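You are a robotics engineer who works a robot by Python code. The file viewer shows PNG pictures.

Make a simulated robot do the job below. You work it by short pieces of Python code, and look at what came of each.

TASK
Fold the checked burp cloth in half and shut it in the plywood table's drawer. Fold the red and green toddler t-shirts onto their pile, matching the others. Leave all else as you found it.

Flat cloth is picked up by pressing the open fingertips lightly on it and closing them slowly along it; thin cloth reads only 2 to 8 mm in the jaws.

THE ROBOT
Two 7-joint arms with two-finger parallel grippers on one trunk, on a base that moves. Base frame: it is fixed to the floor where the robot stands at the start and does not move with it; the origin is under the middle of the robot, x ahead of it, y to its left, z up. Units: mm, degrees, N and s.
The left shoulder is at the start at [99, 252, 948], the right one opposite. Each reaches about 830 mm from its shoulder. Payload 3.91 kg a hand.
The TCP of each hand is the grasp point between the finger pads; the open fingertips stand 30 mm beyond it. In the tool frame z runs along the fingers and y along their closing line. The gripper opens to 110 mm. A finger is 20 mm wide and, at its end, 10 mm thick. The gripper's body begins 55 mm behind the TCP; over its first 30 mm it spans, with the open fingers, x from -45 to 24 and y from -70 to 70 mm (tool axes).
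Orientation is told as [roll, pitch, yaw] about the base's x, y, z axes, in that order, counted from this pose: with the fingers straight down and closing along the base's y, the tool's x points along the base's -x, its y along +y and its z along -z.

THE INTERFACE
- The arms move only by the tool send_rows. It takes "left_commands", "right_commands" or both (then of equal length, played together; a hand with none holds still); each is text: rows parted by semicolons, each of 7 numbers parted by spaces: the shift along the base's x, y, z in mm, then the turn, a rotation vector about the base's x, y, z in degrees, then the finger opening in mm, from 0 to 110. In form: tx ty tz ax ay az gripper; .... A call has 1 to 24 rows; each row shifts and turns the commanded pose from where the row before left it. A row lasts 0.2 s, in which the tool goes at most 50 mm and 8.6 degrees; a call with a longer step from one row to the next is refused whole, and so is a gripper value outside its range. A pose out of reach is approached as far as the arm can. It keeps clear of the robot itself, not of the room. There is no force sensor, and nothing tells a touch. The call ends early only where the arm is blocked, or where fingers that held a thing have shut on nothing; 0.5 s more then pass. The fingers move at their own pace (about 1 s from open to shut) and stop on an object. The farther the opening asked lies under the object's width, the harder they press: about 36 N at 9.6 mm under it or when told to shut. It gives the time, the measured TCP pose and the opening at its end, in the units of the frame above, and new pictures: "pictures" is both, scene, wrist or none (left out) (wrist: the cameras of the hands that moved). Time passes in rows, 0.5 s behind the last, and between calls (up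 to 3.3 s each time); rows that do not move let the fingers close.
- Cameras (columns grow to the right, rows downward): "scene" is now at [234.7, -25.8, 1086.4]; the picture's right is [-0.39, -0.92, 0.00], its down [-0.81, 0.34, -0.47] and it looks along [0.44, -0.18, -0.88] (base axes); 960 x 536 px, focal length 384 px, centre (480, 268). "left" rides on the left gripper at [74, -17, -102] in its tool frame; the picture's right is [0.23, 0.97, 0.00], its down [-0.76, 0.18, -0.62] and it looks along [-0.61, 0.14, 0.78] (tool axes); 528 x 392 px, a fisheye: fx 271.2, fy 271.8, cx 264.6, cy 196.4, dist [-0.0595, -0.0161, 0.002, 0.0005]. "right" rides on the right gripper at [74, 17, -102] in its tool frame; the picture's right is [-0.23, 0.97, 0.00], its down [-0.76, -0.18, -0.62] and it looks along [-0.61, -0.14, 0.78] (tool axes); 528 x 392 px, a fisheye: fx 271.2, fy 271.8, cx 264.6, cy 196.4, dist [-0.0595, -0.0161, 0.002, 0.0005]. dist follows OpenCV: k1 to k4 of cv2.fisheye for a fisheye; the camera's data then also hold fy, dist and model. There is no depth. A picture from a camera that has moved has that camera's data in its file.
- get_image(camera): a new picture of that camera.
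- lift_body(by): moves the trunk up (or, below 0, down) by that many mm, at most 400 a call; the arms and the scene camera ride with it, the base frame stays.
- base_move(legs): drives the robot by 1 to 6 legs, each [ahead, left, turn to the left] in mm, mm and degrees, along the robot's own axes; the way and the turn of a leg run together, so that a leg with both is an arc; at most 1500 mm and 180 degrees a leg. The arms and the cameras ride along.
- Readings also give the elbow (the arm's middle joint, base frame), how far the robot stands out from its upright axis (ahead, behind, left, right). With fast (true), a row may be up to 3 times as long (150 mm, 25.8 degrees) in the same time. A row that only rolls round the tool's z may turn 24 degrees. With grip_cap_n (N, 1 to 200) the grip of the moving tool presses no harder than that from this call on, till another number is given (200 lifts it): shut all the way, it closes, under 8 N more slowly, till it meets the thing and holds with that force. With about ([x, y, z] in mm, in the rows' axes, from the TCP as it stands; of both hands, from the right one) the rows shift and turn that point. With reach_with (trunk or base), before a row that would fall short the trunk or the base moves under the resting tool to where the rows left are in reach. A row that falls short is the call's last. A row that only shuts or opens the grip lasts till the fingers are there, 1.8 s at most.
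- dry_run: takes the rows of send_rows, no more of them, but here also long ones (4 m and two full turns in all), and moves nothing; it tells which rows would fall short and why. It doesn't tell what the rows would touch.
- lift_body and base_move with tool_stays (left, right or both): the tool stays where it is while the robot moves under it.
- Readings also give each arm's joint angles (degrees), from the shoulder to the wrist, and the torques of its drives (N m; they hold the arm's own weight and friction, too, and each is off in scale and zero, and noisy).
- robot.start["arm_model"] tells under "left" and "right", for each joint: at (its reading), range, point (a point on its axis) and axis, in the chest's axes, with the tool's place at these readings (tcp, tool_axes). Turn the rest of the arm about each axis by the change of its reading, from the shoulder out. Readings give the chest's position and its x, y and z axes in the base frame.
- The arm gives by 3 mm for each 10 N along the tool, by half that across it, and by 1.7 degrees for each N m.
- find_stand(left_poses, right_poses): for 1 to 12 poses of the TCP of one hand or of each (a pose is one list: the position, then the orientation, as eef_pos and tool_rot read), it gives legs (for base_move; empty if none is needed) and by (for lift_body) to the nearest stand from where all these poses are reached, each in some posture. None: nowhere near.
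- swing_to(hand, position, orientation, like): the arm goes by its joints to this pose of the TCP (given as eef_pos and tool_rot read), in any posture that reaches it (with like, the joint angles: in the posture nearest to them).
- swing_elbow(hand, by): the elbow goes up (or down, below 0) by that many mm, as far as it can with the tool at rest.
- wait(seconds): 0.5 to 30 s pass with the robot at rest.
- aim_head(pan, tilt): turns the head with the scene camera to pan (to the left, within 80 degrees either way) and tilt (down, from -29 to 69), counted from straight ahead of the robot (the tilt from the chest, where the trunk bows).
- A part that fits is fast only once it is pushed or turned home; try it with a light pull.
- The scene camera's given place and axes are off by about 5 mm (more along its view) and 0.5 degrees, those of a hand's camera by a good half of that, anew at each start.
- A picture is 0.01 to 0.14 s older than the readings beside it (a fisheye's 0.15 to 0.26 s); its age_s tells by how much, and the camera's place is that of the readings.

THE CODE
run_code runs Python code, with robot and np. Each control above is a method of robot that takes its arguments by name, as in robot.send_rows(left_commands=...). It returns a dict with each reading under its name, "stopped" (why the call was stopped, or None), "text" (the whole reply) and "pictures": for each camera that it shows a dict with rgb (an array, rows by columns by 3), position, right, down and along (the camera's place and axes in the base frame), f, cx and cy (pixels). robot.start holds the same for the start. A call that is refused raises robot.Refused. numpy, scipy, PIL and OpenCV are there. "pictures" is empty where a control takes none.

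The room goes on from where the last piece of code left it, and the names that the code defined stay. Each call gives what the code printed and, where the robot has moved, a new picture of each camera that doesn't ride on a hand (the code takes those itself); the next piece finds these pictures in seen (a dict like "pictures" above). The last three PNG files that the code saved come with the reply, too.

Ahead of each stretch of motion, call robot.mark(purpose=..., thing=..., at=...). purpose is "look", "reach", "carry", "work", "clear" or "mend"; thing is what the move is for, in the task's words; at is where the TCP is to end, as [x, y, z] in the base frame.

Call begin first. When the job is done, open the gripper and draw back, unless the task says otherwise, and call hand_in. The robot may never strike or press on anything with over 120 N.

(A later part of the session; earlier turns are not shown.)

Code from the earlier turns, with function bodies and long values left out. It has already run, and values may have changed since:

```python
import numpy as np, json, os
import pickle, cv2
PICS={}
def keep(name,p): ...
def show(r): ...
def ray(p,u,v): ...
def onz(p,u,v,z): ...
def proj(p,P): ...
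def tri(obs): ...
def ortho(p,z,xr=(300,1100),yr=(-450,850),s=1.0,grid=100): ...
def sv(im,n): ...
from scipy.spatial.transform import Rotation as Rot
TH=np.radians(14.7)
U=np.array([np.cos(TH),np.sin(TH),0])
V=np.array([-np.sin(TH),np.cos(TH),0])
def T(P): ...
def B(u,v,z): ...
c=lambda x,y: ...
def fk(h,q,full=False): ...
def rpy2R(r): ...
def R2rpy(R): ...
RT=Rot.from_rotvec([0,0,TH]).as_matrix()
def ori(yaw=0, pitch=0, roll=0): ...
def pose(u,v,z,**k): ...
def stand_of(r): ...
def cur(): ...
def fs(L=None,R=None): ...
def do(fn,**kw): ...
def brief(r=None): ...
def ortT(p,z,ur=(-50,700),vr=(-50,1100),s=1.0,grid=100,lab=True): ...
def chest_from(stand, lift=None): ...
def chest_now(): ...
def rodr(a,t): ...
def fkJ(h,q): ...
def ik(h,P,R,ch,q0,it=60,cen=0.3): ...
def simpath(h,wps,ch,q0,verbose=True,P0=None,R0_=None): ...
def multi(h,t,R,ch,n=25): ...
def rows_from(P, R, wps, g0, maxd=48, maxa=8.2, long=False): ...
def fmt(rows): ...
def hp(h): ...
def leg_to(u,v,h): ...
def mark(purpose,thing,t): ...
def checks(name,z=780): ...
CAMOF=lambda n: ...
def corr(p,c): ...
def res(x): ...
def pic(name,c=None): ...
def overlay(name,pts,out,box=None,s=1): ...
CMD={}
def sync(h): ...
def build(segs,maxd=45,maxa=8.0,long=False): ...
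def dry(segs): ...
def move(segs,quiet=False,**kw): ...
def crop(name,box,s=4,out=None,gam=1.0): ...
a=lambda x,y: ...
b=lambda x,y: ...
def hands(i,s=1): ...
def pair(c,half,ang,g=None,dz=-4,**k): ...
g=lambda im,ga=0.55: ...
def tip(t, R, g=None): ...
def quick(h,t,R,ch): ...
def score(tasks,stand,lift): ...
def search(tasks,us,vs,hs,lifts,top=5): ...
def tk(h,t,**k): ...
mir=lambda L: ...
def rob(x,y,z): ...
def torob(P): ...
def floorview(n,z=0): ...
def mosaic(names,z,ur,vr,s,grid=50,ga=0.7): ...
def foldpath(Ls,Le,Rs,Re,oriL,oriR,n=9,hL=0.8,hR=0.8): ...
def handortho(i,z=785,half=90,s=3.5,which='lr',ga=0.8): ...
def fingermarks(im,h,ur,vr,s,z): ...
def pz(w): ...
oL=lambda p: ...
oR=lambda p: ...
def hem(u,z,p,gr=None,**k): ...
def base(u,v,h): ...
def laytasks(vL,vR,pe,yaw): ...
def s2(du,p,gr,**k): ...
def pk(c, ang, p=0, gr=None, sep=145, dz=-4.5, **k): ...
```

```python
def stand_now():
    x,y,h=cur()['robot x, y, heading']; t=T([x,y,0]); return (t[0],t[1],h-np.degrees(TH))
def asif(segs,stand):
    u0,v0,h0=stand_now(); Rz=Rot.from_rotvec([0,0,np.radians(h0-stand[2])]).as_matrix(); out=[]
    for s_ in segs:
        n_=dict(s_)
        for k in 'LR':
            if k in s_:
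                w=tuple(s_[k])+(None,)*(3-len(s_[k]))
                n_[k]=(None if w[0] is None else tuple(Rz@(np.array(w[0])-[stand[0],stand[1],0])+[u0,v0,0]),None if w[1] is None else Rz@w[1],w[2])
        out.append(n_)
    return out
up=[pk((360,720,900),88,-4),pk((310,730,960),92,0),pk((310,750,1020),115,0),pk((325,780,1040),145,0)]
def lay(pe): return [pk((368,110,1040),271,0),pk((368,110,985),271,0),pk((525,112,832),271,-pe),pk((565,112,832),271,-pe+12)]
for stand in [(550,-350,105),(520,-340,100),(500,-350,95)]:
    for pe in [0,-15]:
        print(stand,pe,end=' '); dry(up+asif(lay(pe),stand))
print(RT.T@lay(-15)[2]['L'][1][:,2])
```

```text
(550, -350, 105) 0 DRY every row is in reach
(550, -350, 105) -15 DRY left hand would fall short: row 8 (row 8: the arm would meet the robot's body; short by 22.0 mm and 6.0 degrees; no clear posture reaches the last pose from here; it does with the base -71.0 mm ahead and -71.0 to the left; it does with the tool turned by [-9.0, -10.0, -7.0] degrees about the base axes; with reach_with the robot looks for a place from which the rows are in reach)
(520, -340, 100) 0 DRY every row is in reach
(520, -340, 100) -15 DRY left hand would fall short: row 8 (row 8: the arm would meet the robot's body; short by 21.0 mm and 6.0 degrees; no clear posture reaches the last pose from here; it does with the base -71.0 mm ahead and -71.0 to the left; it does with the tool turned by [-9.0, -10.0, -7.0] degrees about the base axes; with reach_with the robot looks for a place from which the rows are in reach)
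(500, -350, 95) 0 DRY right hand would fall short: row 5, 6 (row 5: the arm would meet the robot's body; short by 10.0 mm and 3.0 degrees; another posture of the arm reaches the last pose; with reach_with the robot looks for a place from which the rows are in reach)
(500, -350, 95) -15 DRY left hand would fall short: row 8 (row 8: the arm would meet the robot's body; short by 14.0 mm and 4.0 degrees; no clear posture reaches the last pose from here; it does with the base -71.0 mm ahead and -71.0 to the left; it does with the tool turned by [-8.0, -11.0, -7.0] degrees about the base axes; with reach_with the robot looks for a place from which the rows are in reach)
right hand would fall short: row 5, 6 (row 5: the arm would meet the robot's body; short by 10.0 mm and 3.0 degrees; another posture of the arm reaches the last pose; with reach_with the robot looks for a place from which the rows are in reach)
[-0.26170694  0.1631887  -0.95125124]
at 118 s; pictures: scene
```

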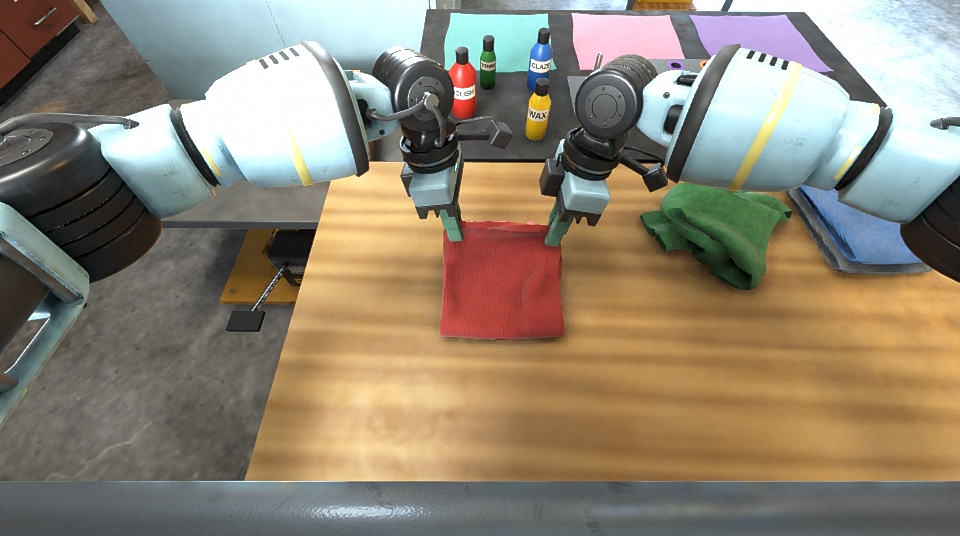

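```python
def lay(pe): return [pk((368,110,1040),271,0),pk((368,110,985),271,0),pk((525,112,832),271,pe),pk((565,112,832),271,pe-12)]
STAND=(550,-350,105)
dry(up+asif(lay(20),STAND))
last=asif([pk((368,110,1040),271,0)],STAND)
move([pk((375,718,870),87.5,-6),pk((345,720,915),88,-3),pk((315,727,960),92,0),pk((305,740,1005),103,0),pk((310,757,1030),118,0),pk((320,775,1040),134,0),pk((335,795,1040),150,0)]+last)
pic('s38');pic('l38');pic('r38'); hands(38,1.4); brief()
```

```text
DRY every row is in reach
left T [ 273.1  833.3 1065.7] dev [-0.5  0.3  0.7] ang 0.3 g 5.1 q [129.  31. -83. 120. -84.  93.  75.] tau [14.23, 0.1, 8.49, -2.04, 0.3, 0.12, -0.03]
right T [ 424.   795.2 1069.4] dev [-0.4 -0.4 -0.1] ang 0.4 g 4.9 q [ 126.   -8.  -84.   42.  102. -104. -113.] tau [21.16, 2.54, 5.56, -0.3, -0.26, 0.06, -0.02]
t 121.9 rows 16
t 121.9 stopped None
left T [ 273.1  833.3 1065.7] z [ 0.17 -0.05 -0.98] y [-0.24 -0.97  0.01] g 5.1 q [129.1, 30.7, -83.4, 119.5, -83.6, 93.1, 75.4] elb [ 213. 1147. 1213.] tau [14.23, 0.1, 8.49, -2.04, 0.3, 0.12, -0.03]
right T [ 424.   795.2 1069.4] z [-0.16  0.04 -0.99] y [-0.24 -0.97  0.  ] g 4.9 q [125.8, -7.7, -83.8, 42.3, 101.8, -104.4, -113.3] elb [ 241.  573. 1200.] tau [21.16, 2.54, 5.56, -0.3, -0.26, 0.06, -0.02]
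base [-142.  757.] head 0.1 chest [ -98.  750. 1151.] tilt 26.2 trunk [-406.0, 108.0] out [680.0, 290.0, 460.0, 310.0] head [0.0, 58.1]
at 122 s; pictures: scene, hands.png
```

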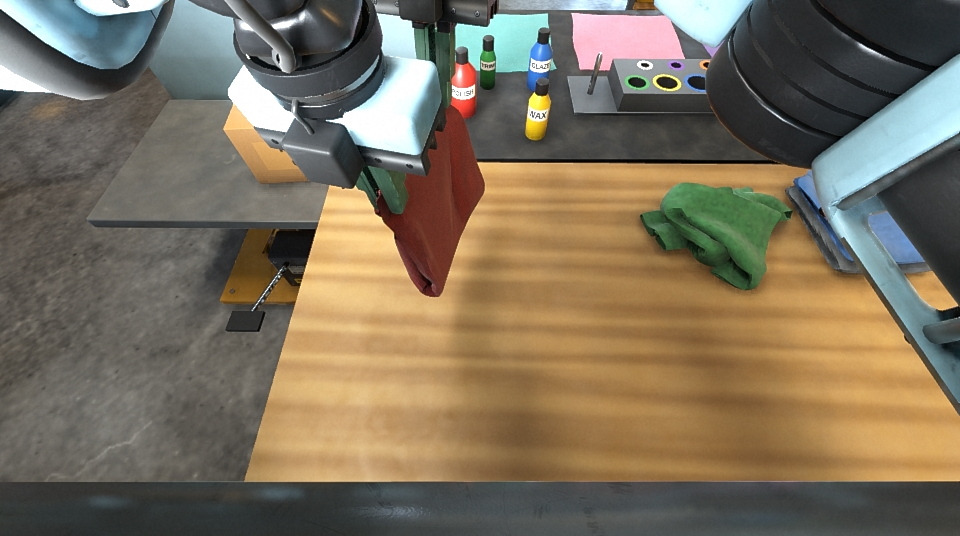

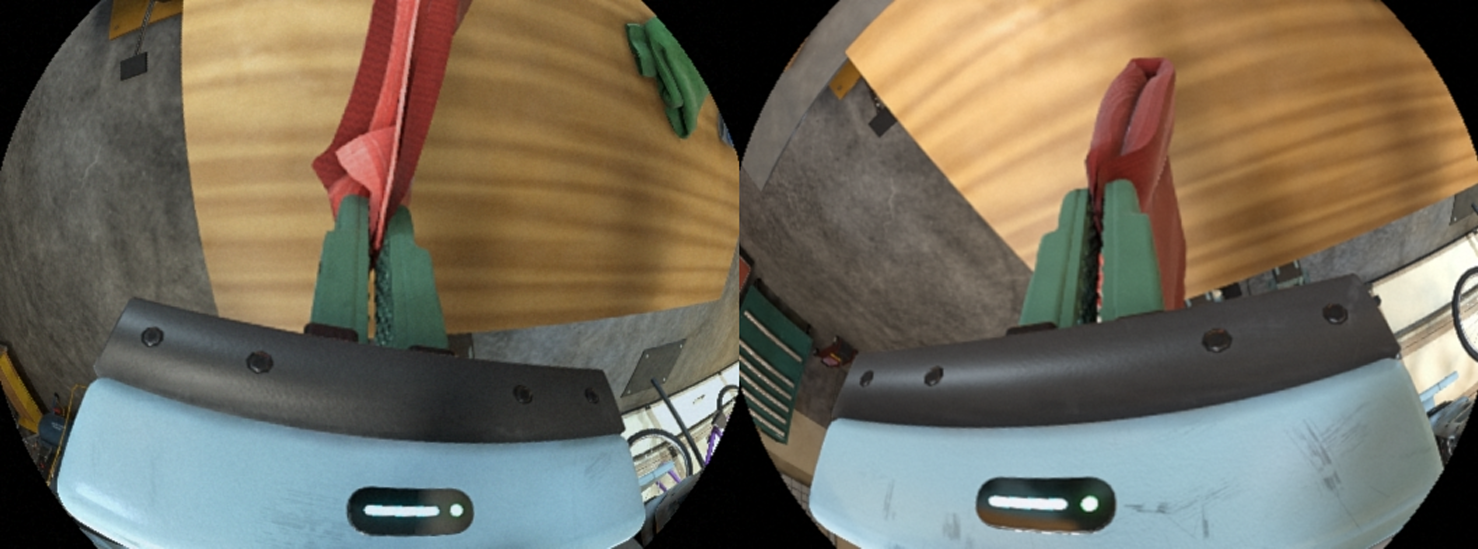

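```python
def legs_via(pts):
    u0,v0,h0=stand_now(); out=[]
    for u,v,h in pts:
        a_=np.radians(h0); d=np.array([[np.cos(a_),np.sin(a_)],[-np.sin(a_),np.cos(a_)]])@np.array([u-u0,v-v0]); th=np.radians(h-h0)
        if abs(th)>1e-4: d=np.linalg.solve(np.array([[np.sin(th),-(1-np.cos(th))],[1-np.cos(th),np.sin(th)]])/th,d)
        out.append([round(float(d[0]),1),round(float(d[1]),1),round(float(h-h0),1)]); u0,v0,h0=u,v,h
    return out
def drive(pts):
    # keeps the commanded tool poses, carried along with the base
    legs=legs_via(pts); r=do('base_move',legs=legs); gs={k:CMD[k][2] for k in CMD}
    for k in CMD: sync(k); CMD[k][2]=gs[k]
    print('legs',legs,'stopped',r['stopped'],'t',r['time_s'],'stand',np.round(stand_now(),1)); return r
drive([(-340,50,0),(50,-350,90),(550,-350,105)])
pic('s39');pic('l39');pic('r39'); hands(39,1.4); brief()
```

```text
legs [[-198.3, -706.5, -0.1], [-7.9, -620.5, 90.0], [-65.4, -497.1, 15.0]] stopped stopped in leg 3: the robot was blocked (the scanner: something stands in the base's way); the commanded pose is now the measured one t 144.6 stand [ 504.9 -370.6  103.9]
t 144.6 stopped stopped in leg 3: the robot was blocked (the scanner: something stands in the base's way); the commanded pose is now the measured one
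left T [ 323.3   17.3 1066.2] z [-0.    0.17 -0.98] y [ 1.    0.01 -0.  ] g 5.1 q [129.2, 30.4, -83.5, 119.3, -83.6, 93.5, 75.6] elb [  36. -117. 1214.] tau [14.49, 0.32, 8.45, -2.61, 0.2, 0.13, 0.01]
right T [ 322.3  172.9 1070. ] z [ 0.   -0.18 -0.98] y [1.   0.01 0.  ] g 4.8 q [125.9, -8.3, -83.7, 41.1, 101.8, -104.9, -114.0] elb [ 580.   48. 1200.] tau [20.67, 1.86, 5.46, -0.23, -0.04, -0.09, -0.07]
base [ 505. -371.] head 103.9 chest [ 494. -322. 1152.] tilt 26.2 trunk [-406.0, 109.0] out [680.0, 290.0, 460.0, 310.0] head [0.0, 58.1]
at 145 s; pictures: scene, hands.png
```

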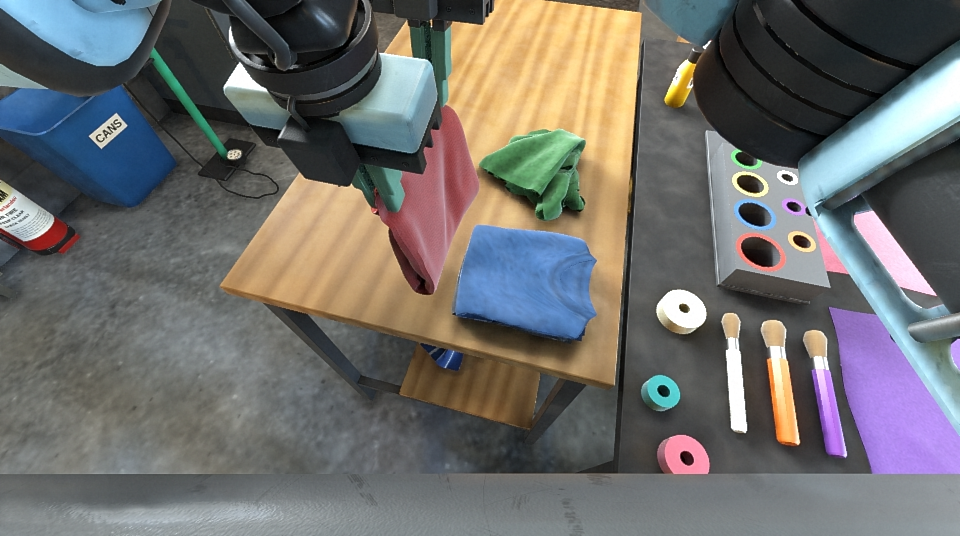

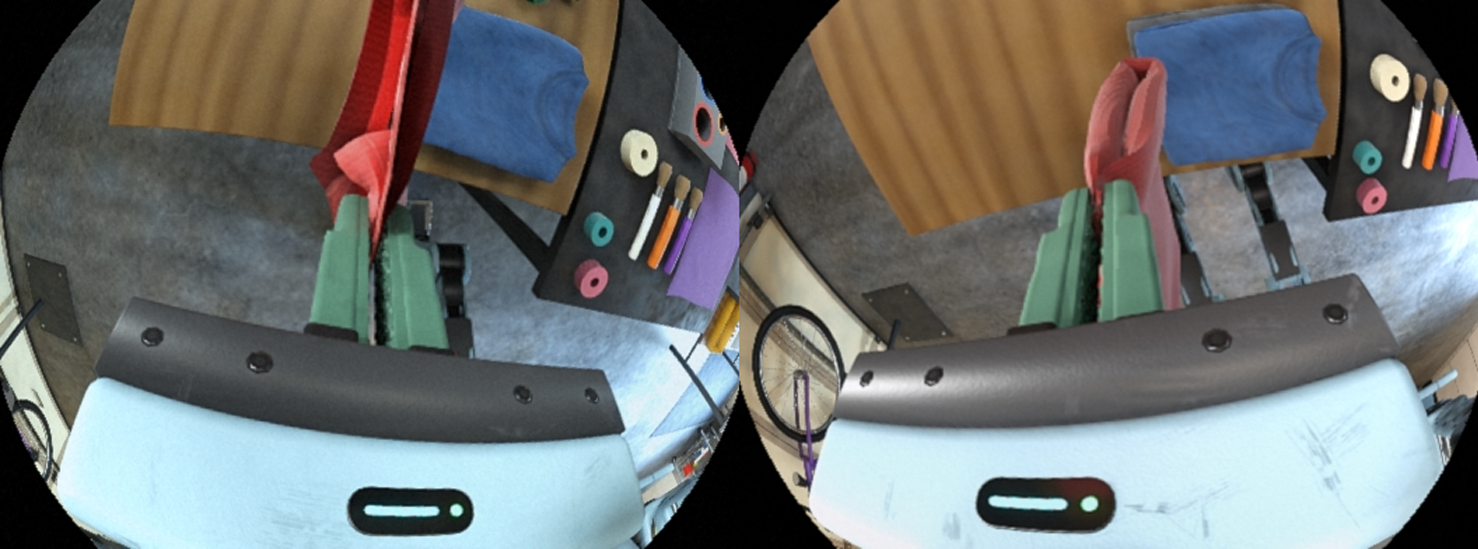

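```python
sv(mosaic(['s39','l39','r39'],812,(300,640),(-30,250),1.7,50,0.8),'o1.png')
crop('s39',(360,90,620,350),4,'c1.png',0.8)
print(tri([('s39',430,295),('l39',400/1.4,205/1.4)]))
dry(lay(15)); dry(lay(5))
```

```text
(array([ 866.8, -249.8,  916.2]), [2.9, 2.9])
DRY every row is in reach
DRY every row is in reach
at 148 s; pictures: scene, o1.png, c1.png
```

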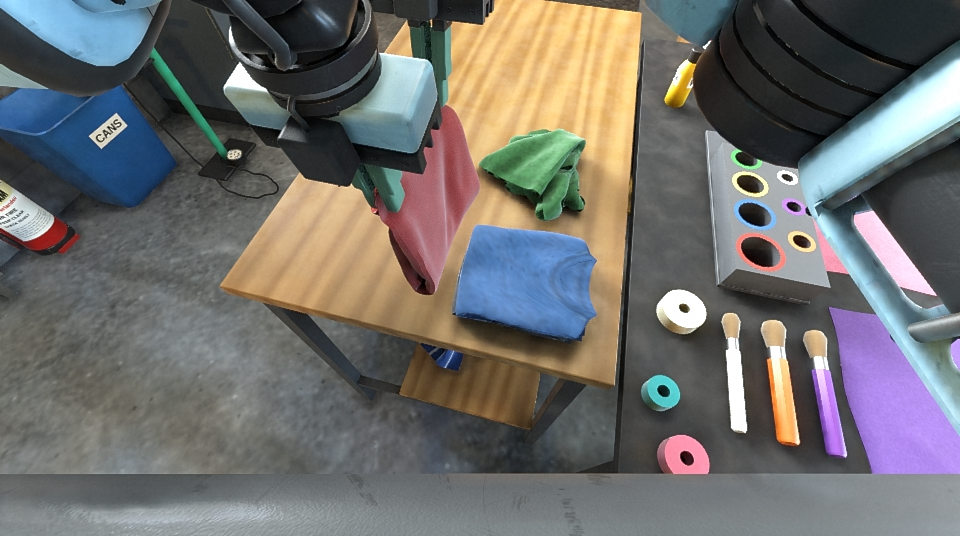

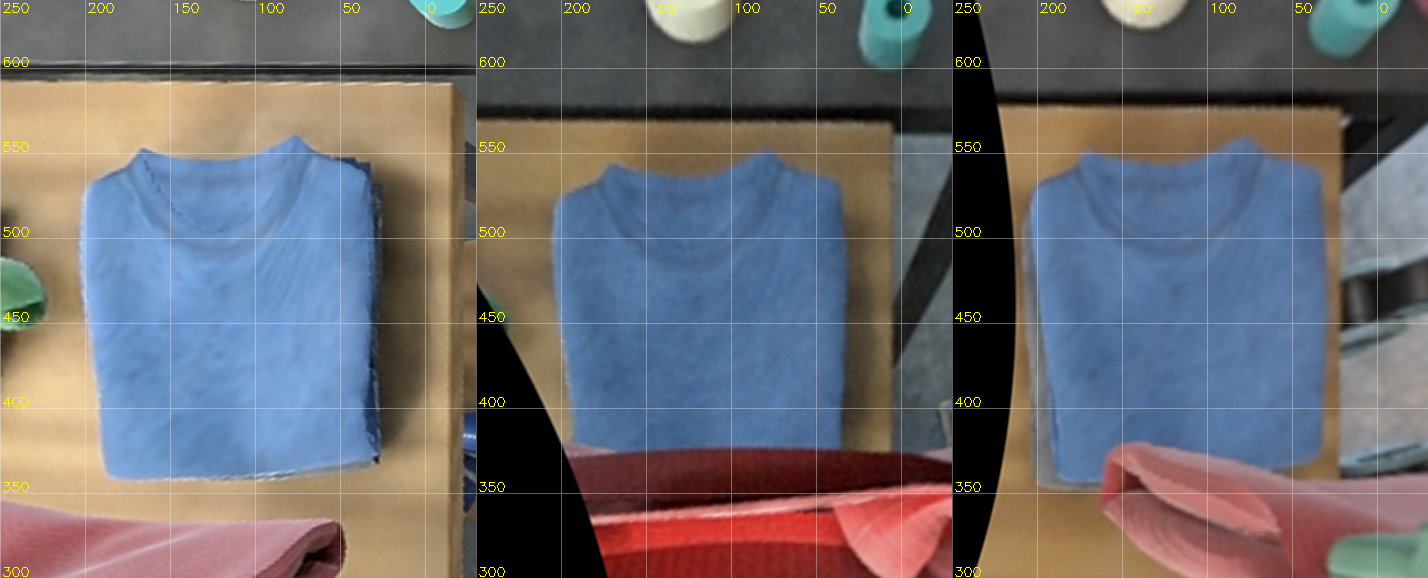

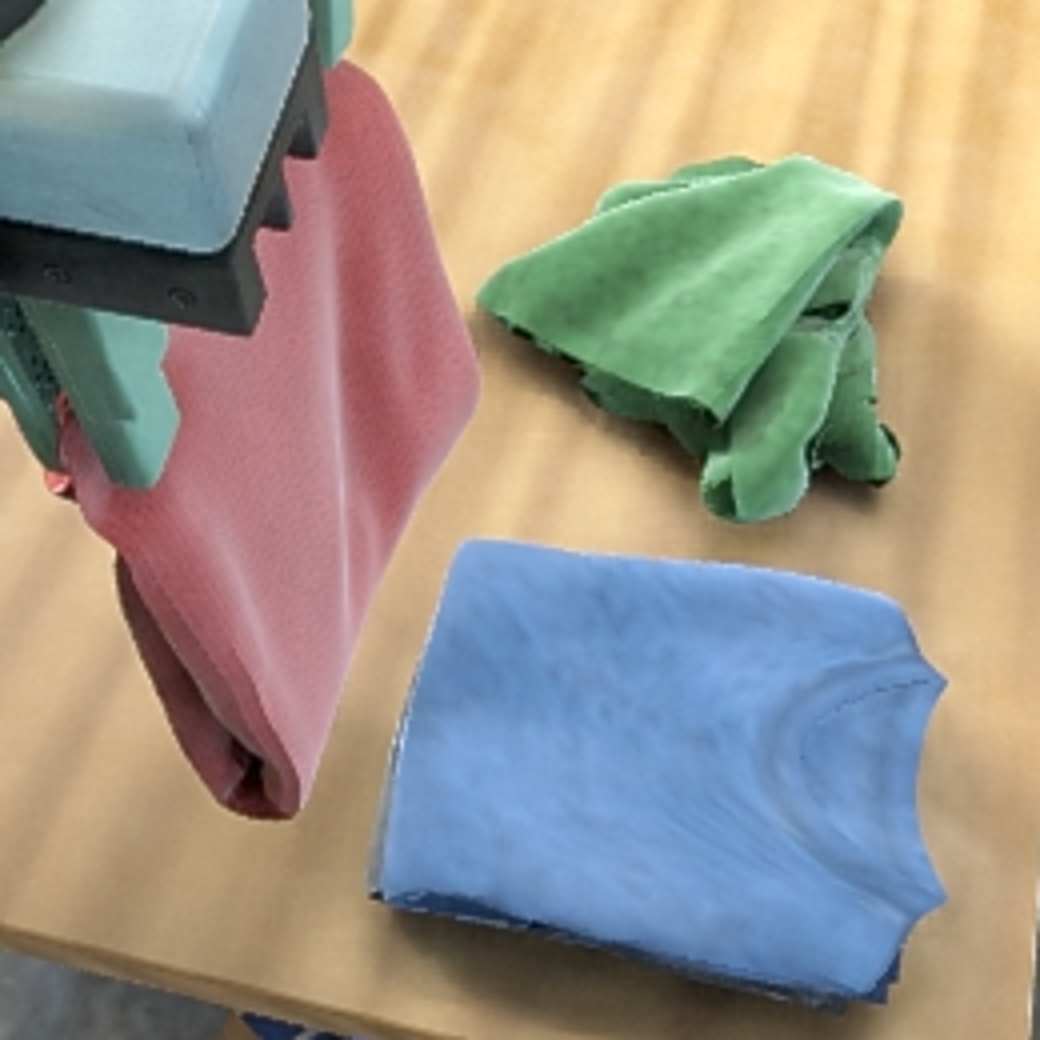

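```python
o_,d_=ray(PICS['s39'],430,295); t_=(328-T(o_)[0])/(d_@U); print('bottom corner',T(o_+t_*d_).round())
o_,d_=ray(PICS['s39'],479,185); t_=(338-T(o_)[0])/(d_@U); print('far bottom corner',T(o_+t_*d_).round())
segs=[pk((350,106,1005),272,0,n=2),pk((362,109,978),273,0),pk((386,110,955),273,2),pk((478,115,863),273,12,d=28),pk((502,117,838),273,17),pk((511,117,830),273,19)]
dry(segs)
```

```text
bottom corner [328.  50. 808.]
far bottom corner [338. 295. 787.]
DRY every row is in reach
at 152 s; pictures: scene
```

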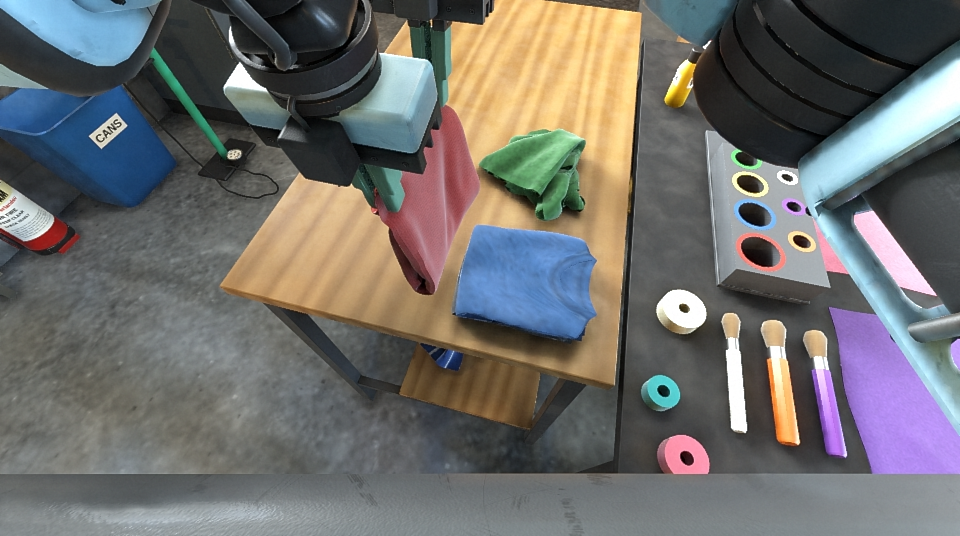

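```python
for px,vv in [((430,295),8),((479,185),182)]:
    o_,d_=ray(PICS['s39'],*px); t_=(vv-T(o_)[1])/(d_@V); print(T(o_+t_*d_).round())
X,e=tri([('s39',479,185),('r39',(1162-739)/1.4,63/1.4)]); print(T(X).round(),e)
```

```text
[352.   8. 896.]
[367. 182. 907.]
[367. 182. 908.] [0.1, 0.1]
at 152 s; pictures: none, as the robot has not moved
```

```python
segs=[pk((345,104,1010),272,10),pk((362,109,978),273,20,n=2)]
dry(segs+[pk((478,115,863),273,20),pk((511,117,830),273,20)])
move(segs)
pic('s40');pic('l40');pic('r40'); hands(40,1.4); crop('s40',(360,90,620,350),4,'c1.png',0.8)
```

```text
DRY every row is in reach
left T [ 376.9   31.9 1001.3] dev [ 0.6 -0.4  0. ] ang 0.2 g 5.1 q [132.   9. -99. 109. -88.  99.  89.] tau [14.71, 2.32, 8.27, -1.67, 0.15, 0.41, -0.08]
right T [ 368.5  186.8 1006.6] dev [ 0.3 -0.   0.8] ang 0.3 g 4.6 q [ 113.   14.  -78.   71.  100.  -85. -110.] tau [20.09, -0.08, 8.36, 0.72, 0.2, 0.31, -0.07]
t 156.5 rows 4
at 157 s; pictures: scene, hands.png, c1.png
```

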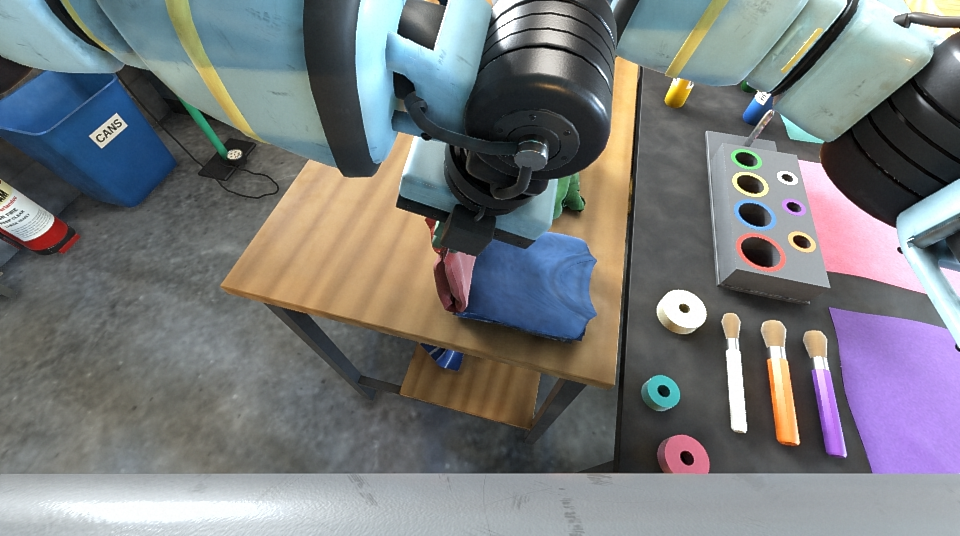

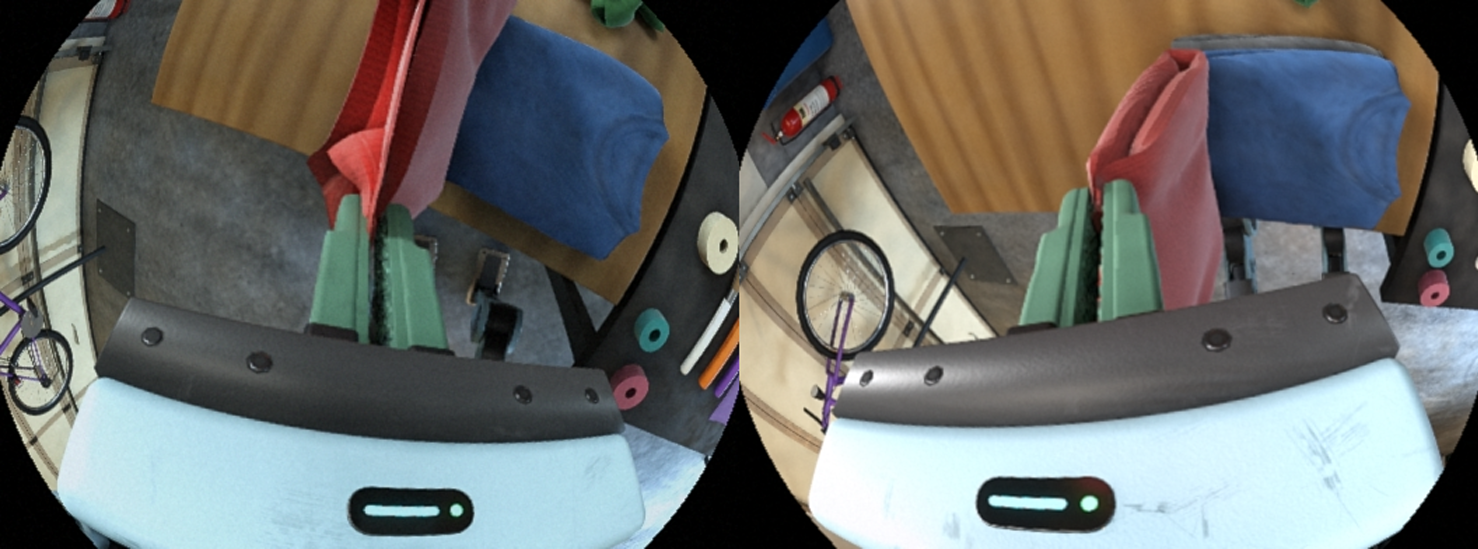

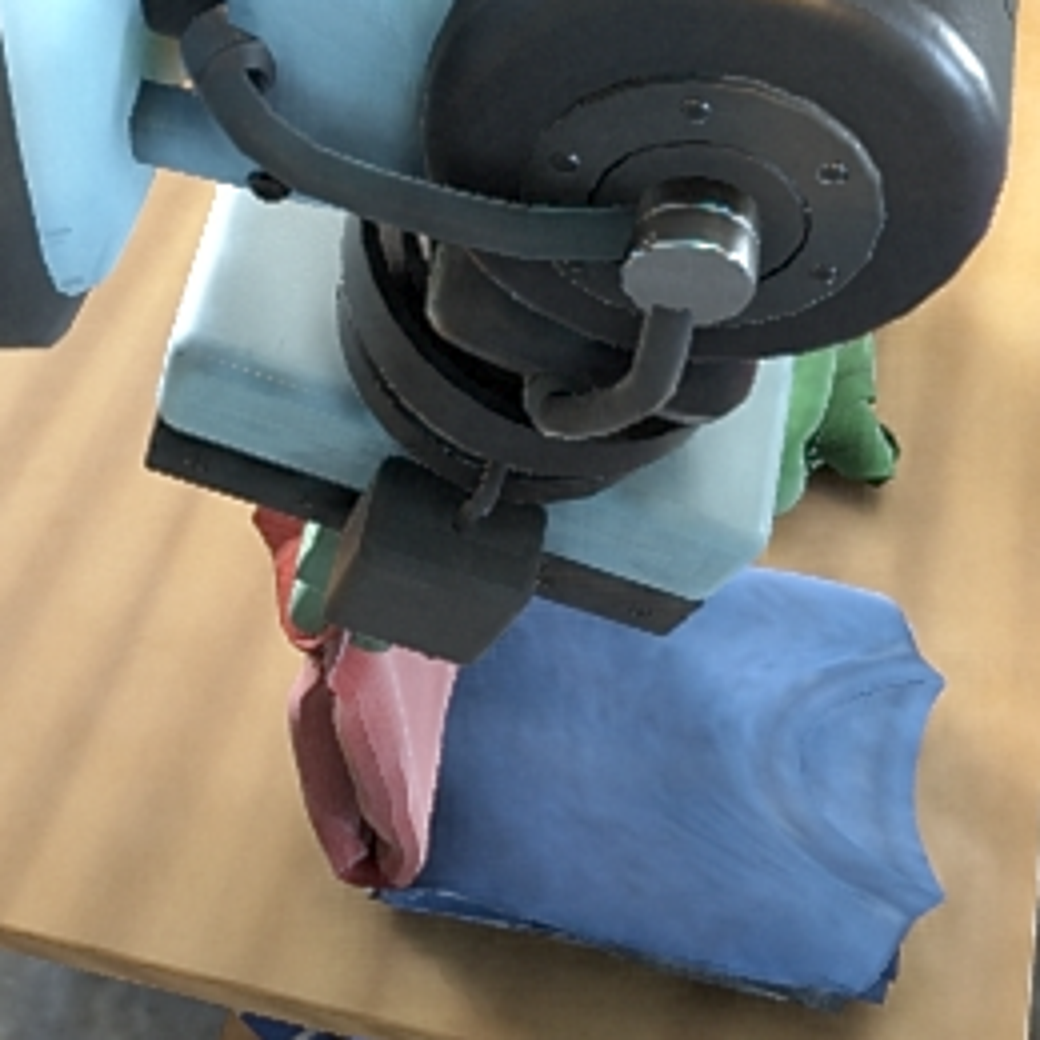

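```python
move([pk((362,109,958),273,20),pk((385,110,944),273,20),pk((412,111,930),273,20),pk((441,113,910),273,20),pk((466,115,886),273,20),pk((486,116,858),273,20),pk((501,117,836),273,20),pk((507,117,831),273,20)])
pic('s41');pic('l41');pic('r41'); hands(41,1.4); sv(mosaic(['s41','l41','r41'],825,(300,640),(-30,250),1.7,50,0.8),'o1.png')
```

```text
left T [510.7  40.1 865.7] dev [-10.6  -0.1  11.4] ang 0.2 g 5.1 q [ 114.  -16. -106.   84. -100.   94.   92.] tau [13.32, -0.28, 8.54, -0.74, 0.3, 0.47, -0.1]
right T [507.6 194.5 865.4] dev [-5.6 -0.4  6.6] ang 0.5 g 4.8 q [ 100.   36.  -82.   86.   96.  -74. -121.] tau [17.4, 1.91, 7.21, 0.76, -0.33, -0.18, 0.01]
t 159.1 rows 8
at 159 s; pictures: scene, hands.png, o1.png
```

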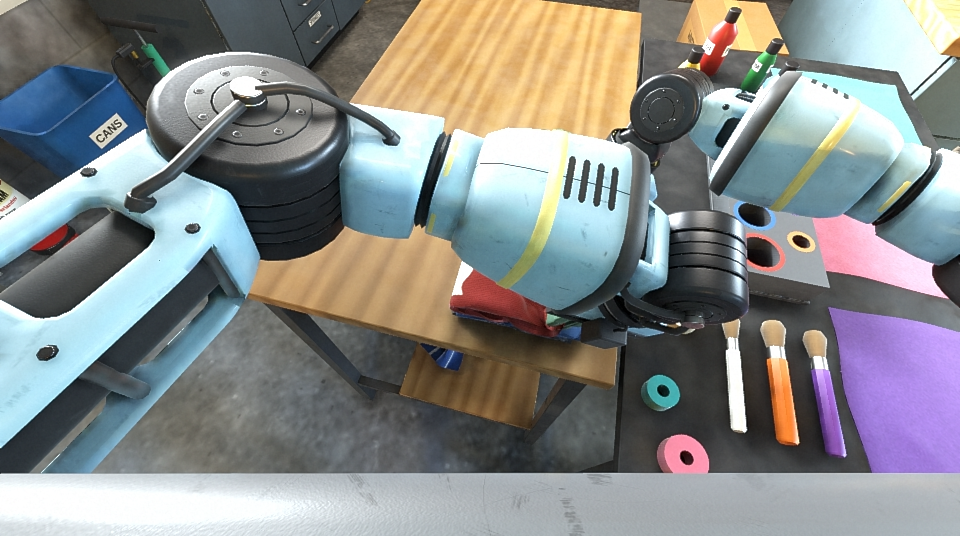

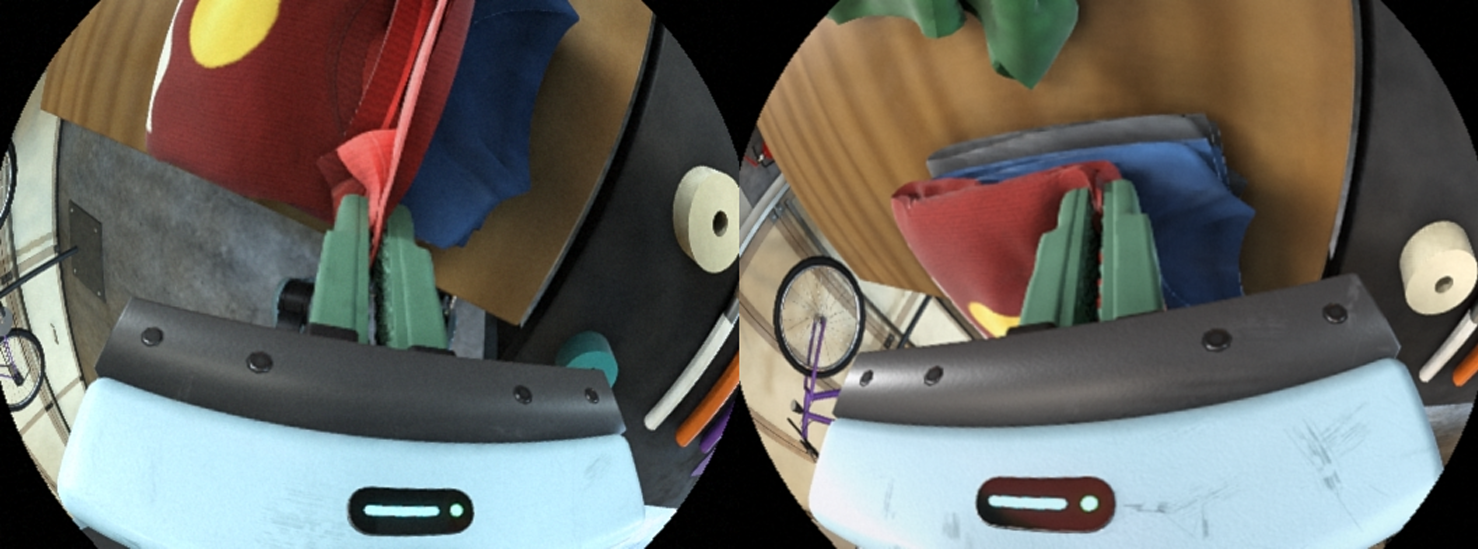

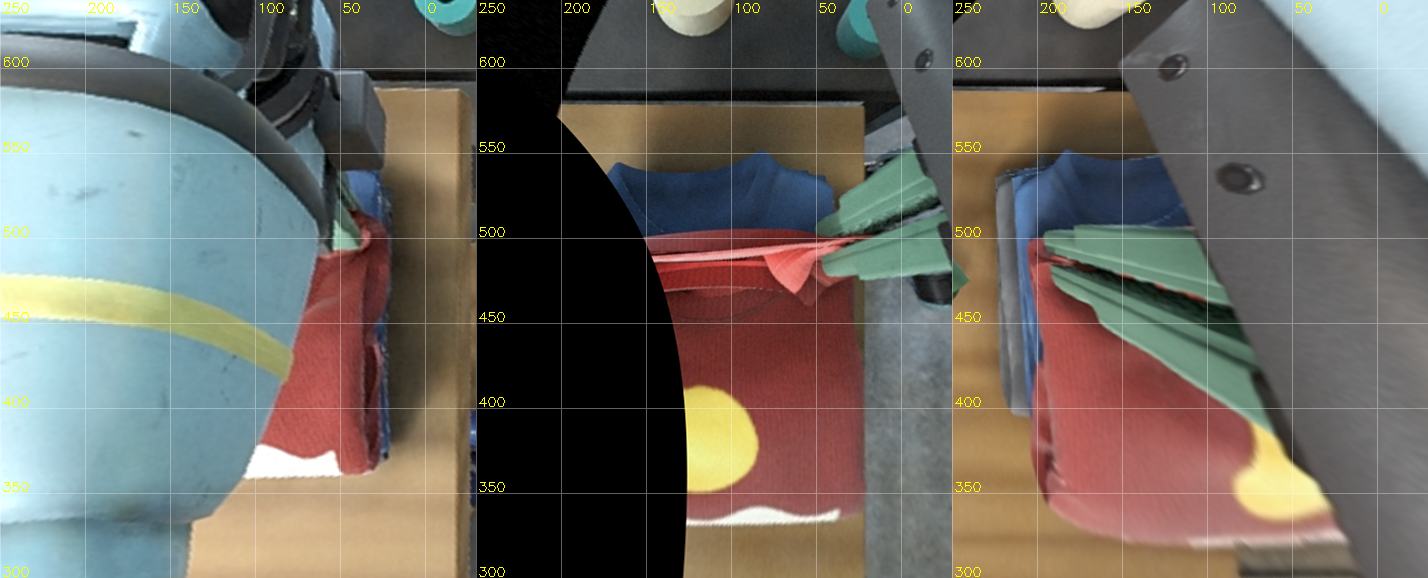

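```python
print(cur()['text']); 
sync('left'); sync('right'); CMD['left'][2]=0; CMD['right'][2]=0
rel=[pk((508,117,836),273,12,n=2),pk((510,117,837),273,11,26,n=2,gnow=1),pk((556,119,839),273,-2,26,n=3),pk((562,119,885),273,-5,30)]
dry(rel)
```

```text
time_s: 159.1
left_eef_pos: [1006.8, -168.6, 865.7]
left_tool_rot: [-20.1, 10.1, -72.2]
left_gripper_width: 5.1
left_joint angles: [114.4, -16.0, -106.3, 84.4, -99.7, 94.4, 92.3]
left_joint torques: [13.32, -0.28, 8.54, -0.74, 0.3, 0.47, -0.1]
left_elbow: [808.0, -299.2, 1126.1]
left hand out of reach, approached as far as the arm can: row 7 (row 7: the arm would meet the robot's body; short by 8.0 mm and 0.0 degrees)
right_eef_pos: [964.6, -20.1, 865.4]
right_tool_rot: [-20.4, -9.7, -72.2]
right_gripper_width: 4.8
right_joint angles: [99.5, 36.2, -82.5, 86.0, 95.6, -73.8, -121.1]
right_joint torques: [17.4, 1.91, 7.21, 0.76, -0.33, -0.18, 0.01]
right_elbow: [1313.0, -62.2, 1064.8]
left joints allow a turn about the tool's z of: [0.0, -80.0]
right joints allow a turn about the tool's z of: [290.0, -50.0]
trunk travel left (down, up): [-406.0, 109.0]
robot x, y, heading: [1105.4, -567.3, 118.6]
stands out: [640.0, 290.0, 320.0, 500.0]
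chest position: [1082.7, -523.9, 1152.4]
chest axes: [[-0.4339, 0.7859, -0.4405], [-0.8753, -0.4835, -0.0004], [-0.2133, 0.3855, 0.8977]]
head pan, tilt: [0.0, 58.1]
DRY every row is in reach
at 159 s; pictures: scene
```

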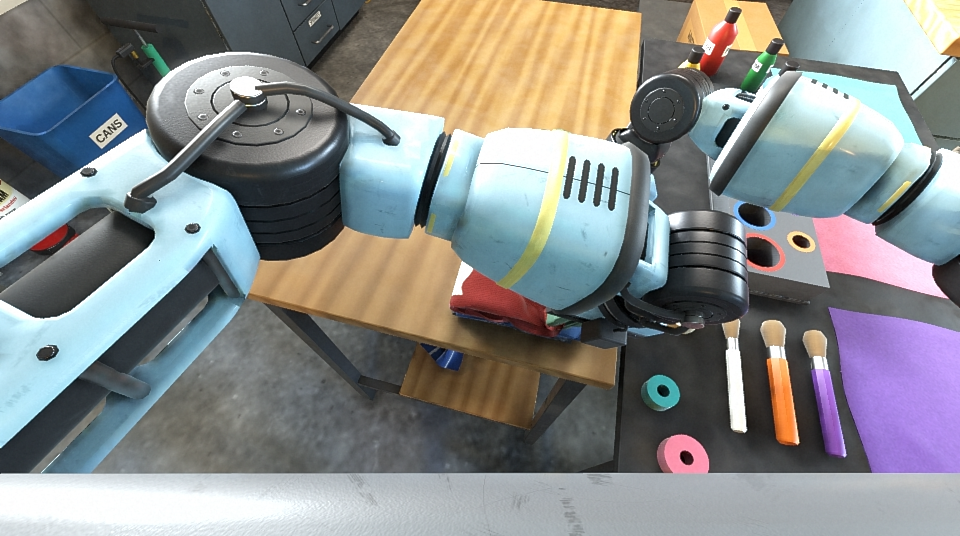

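```python
_move=move
def move(segs,quiet=False,**kw):
    rows,st=build(segs); n=len(next(iter(rows.values()))); i=0
    while i<n:
        j=min(n,i+24)
        r=do('send_rows',**{h+'_commands':fmt(rows[h][i:j]) for h in rows},**kw)
        short=[l for l in r['text'].split('\n') if 'out of reach' in l or 'short' in l]
        if r['stopped'] or short:
            print('STOPPED',r['stopped'],short); brief()
            for h in rows:
                sync(h); CMD[h][2]=rows[h][j-1][6]
            return None
        i=j
    for h in rows: CMD[h]=st[h]
    if not quiet:
        for h in rows:
            P,R=hp(h); print(h,'T',T(P).round(1),'dev',(T(P)-T(CMD[h][0])).round(1),'ang',round(np.degrees(Rot.from_matrix(R@CMD[h][1].T).magnitude()),1),'g',r[h+'_gripper_width'],'q',np.round(r[h+'_joint angles']),'tau',r[h+'_joint torques'])
        print('t',r['time_s'],'rows',n)
    return r
r=move(rel[:1])
```

```text
left T [518.4  39.4 860.6] dev [ 0.1 -0.4  0.2] ang 0.2 g 5.1 q [ 113.  -12. -105.   88. -102.   88.   93.] tau [12.49, -0.76, 8.85, -0.23, 0.4, -0.24, -0.09]
right T [509.4 194.8 865.7] dev [-0.8 -0.   0.8] ang 0.4 g 4.9 q [ 102.   33.  -85.   84.   94.  -80. -119.] tau [16.6, 2.8, 6.58, 0.69, -0.58, -0.45, -0.03]
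t 160.3 rows 2
at 160 s; pictures: scene
```

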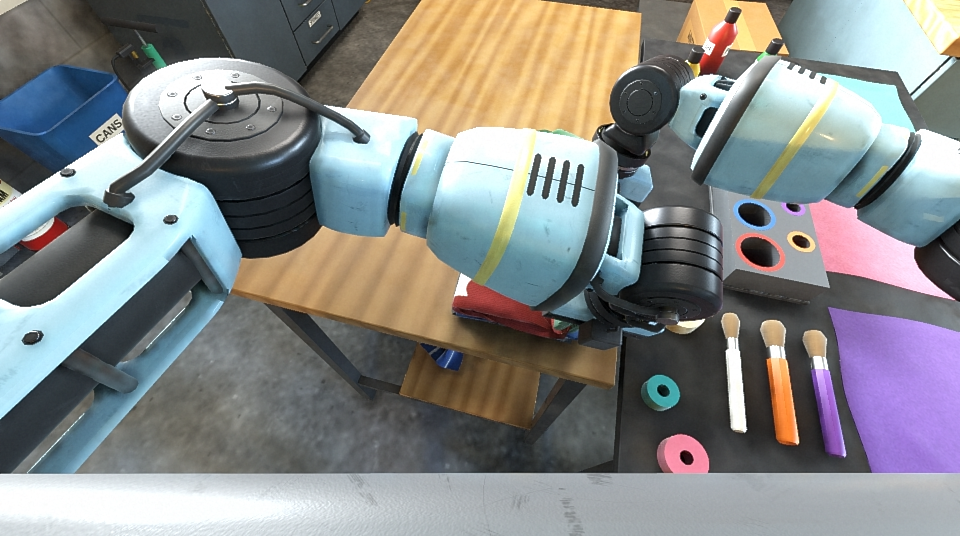

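```python
mark('clear',"the folded red t-shirt",(590,250,960))
segs=rel[1:]+[dict(L=tip((420,20,925),ori(yaw=235),40),R=tip((570,230,925),ori(yaw=235),40)),dict(L=tip((230,40,940),ori(yaw=170),44),R=tip((610,200,945),ori(yaw=170),44))]
dry(segs)
move(segs)
pic('s42');pic('l42');pic('r42'); hands(42,1.4); sv(mosaic(['s39','s42'],822,(300,640),(-30,250),2.3,50,0.8),'o1.png'); crop('s42',(430,110,630,360),4,'c1.png',0.8)
```

```text
DRY every row is in reach
left T [229.1  39.5 969.6] dev [-0.9 -0.5 -0.4] ang 0.6 g 43.1 q [119.  41. -91. 112. -87.  90. -44.] tau [15.25, -0.27, 9.23, -1.02, 0.12, 0.0, -0.03]
right T [609.5 199.8 973.3] dev [-0.5 -0.2 -1.7] ang 0.4 g 42.9 q [116.  46. -86.  99.  91. -94. -12.] tau [17.22, -0.11, 8.44, 0.08, 0.0, -0.22, -0.05]
t 165.0 rows 21
at 165 s; pictures: scene, hands.png, o1.png, c1.png
```

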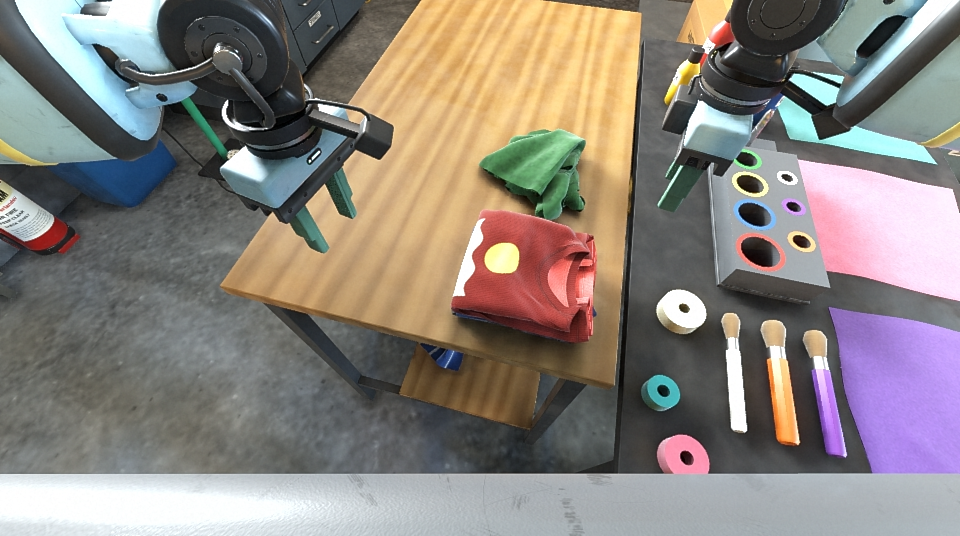

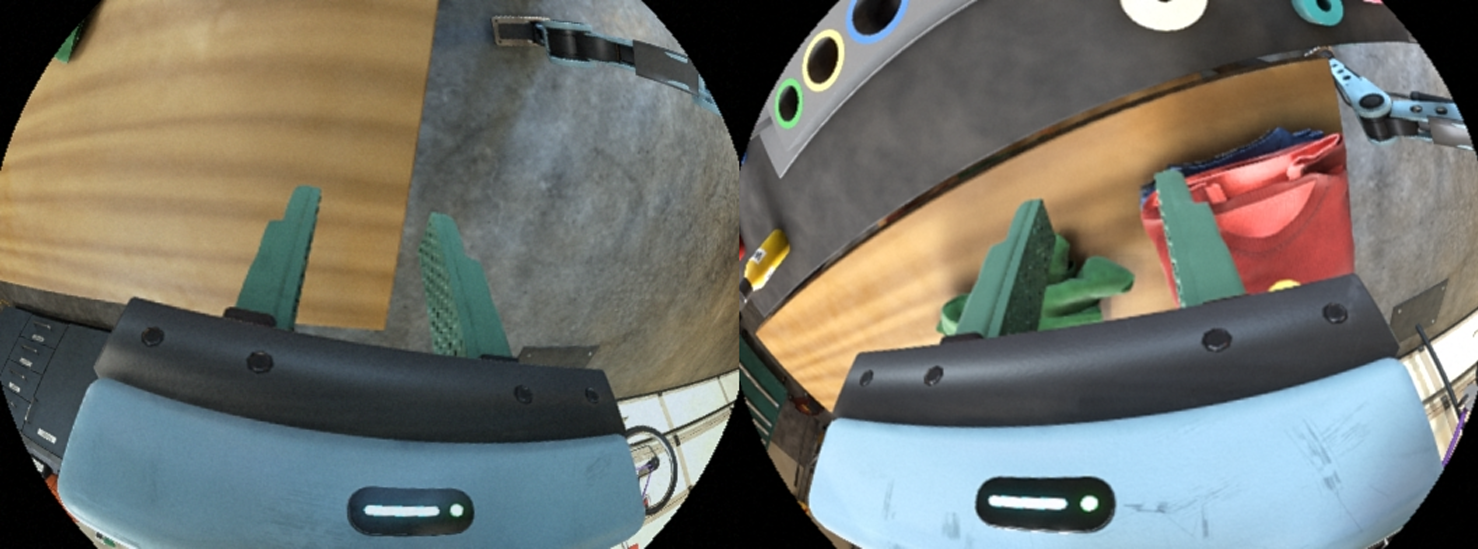

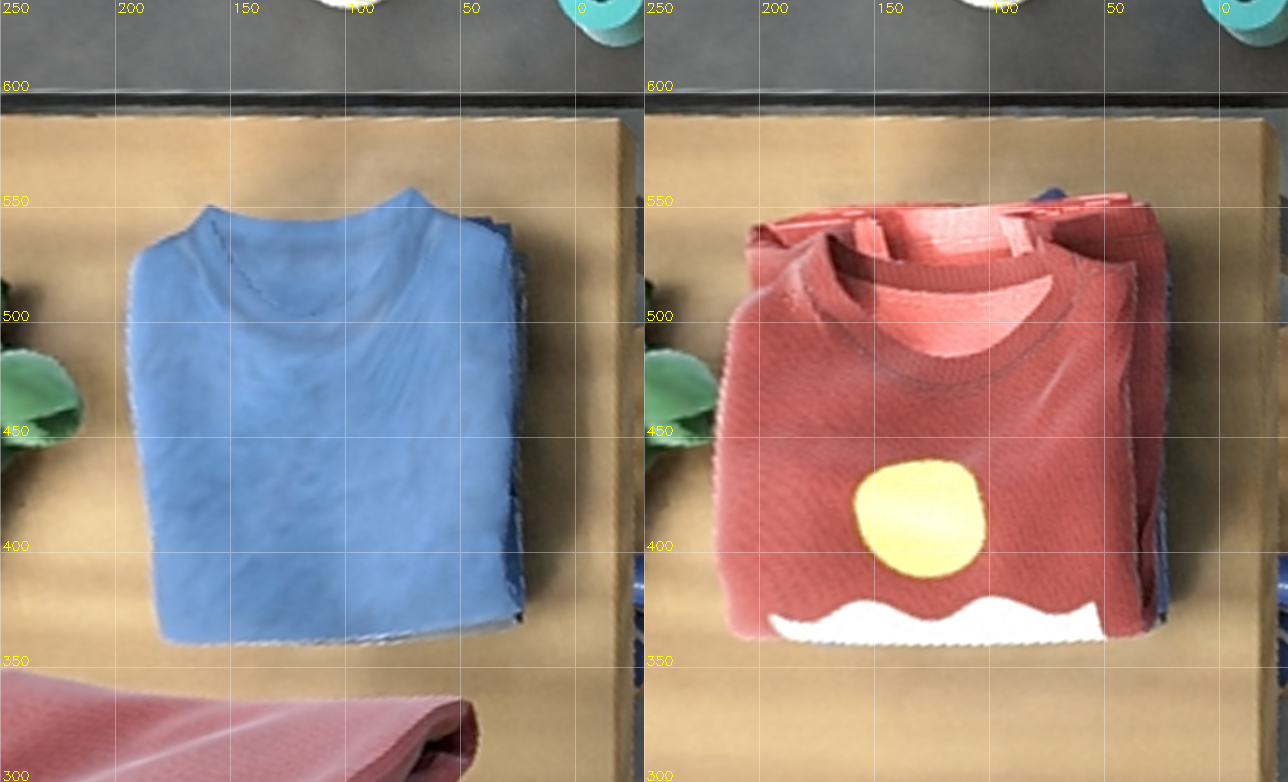

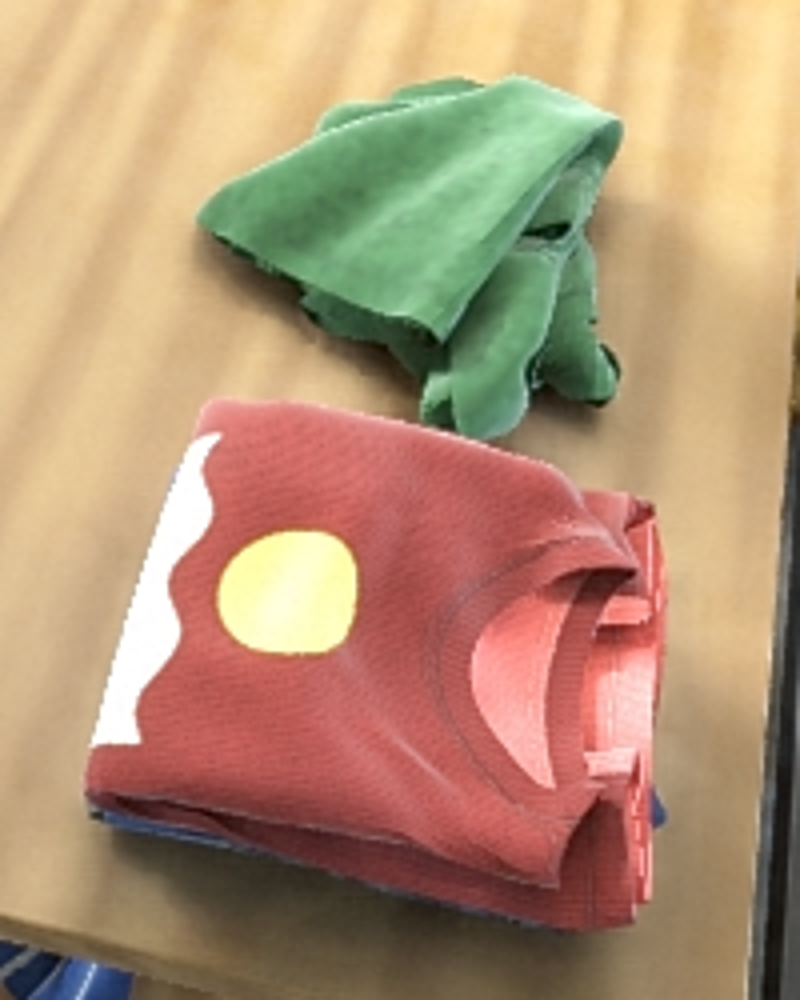

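```python
def gcrop(n,c=(465,355,805),half=175,out=480,ga=0.7):
    p=PICS[n]; pts=np.array([proj(p,B(c[0]+a_*half*0.8,c[1]+b_*half*0.8,c[2])) for a_,b_ in [(1,0),(-1,0),(0,1),(0,-1)]]); ctr=proj(p,B(*c)); r_=max(np.abs(pts-ctr).max()*1.15,20)
    M=np.array([[out/(2*r_),0,-(ctr[0]-r_)*out/(2*r_)],[0,out/(2*r_),-(ctr[1]-r_)*out/(2*r_)]])
    im=np.ascontiguousarray(g(cv2.warpAffine(p['rgb'],M,(out,out),flags=cv2.INTER_LANCZOS4),ga)); cv2.putText(im,n,(4,16),0,0.6,(255,0,0),2); return im
sv(np.vstack([np.hstack([gcrop(n,out=520) for n in ['s0','s16','s33']]),np.hstack([gcrop(n,out=520) for n in ['l18','l3','s39']])]),'o1.png')
sv(np.hstack([gcrop(n,out=520) for n in ['r27','r42','s1']]),'o2.png')
```

```text
at 165 s; pictures: o1.png, o2.png
```

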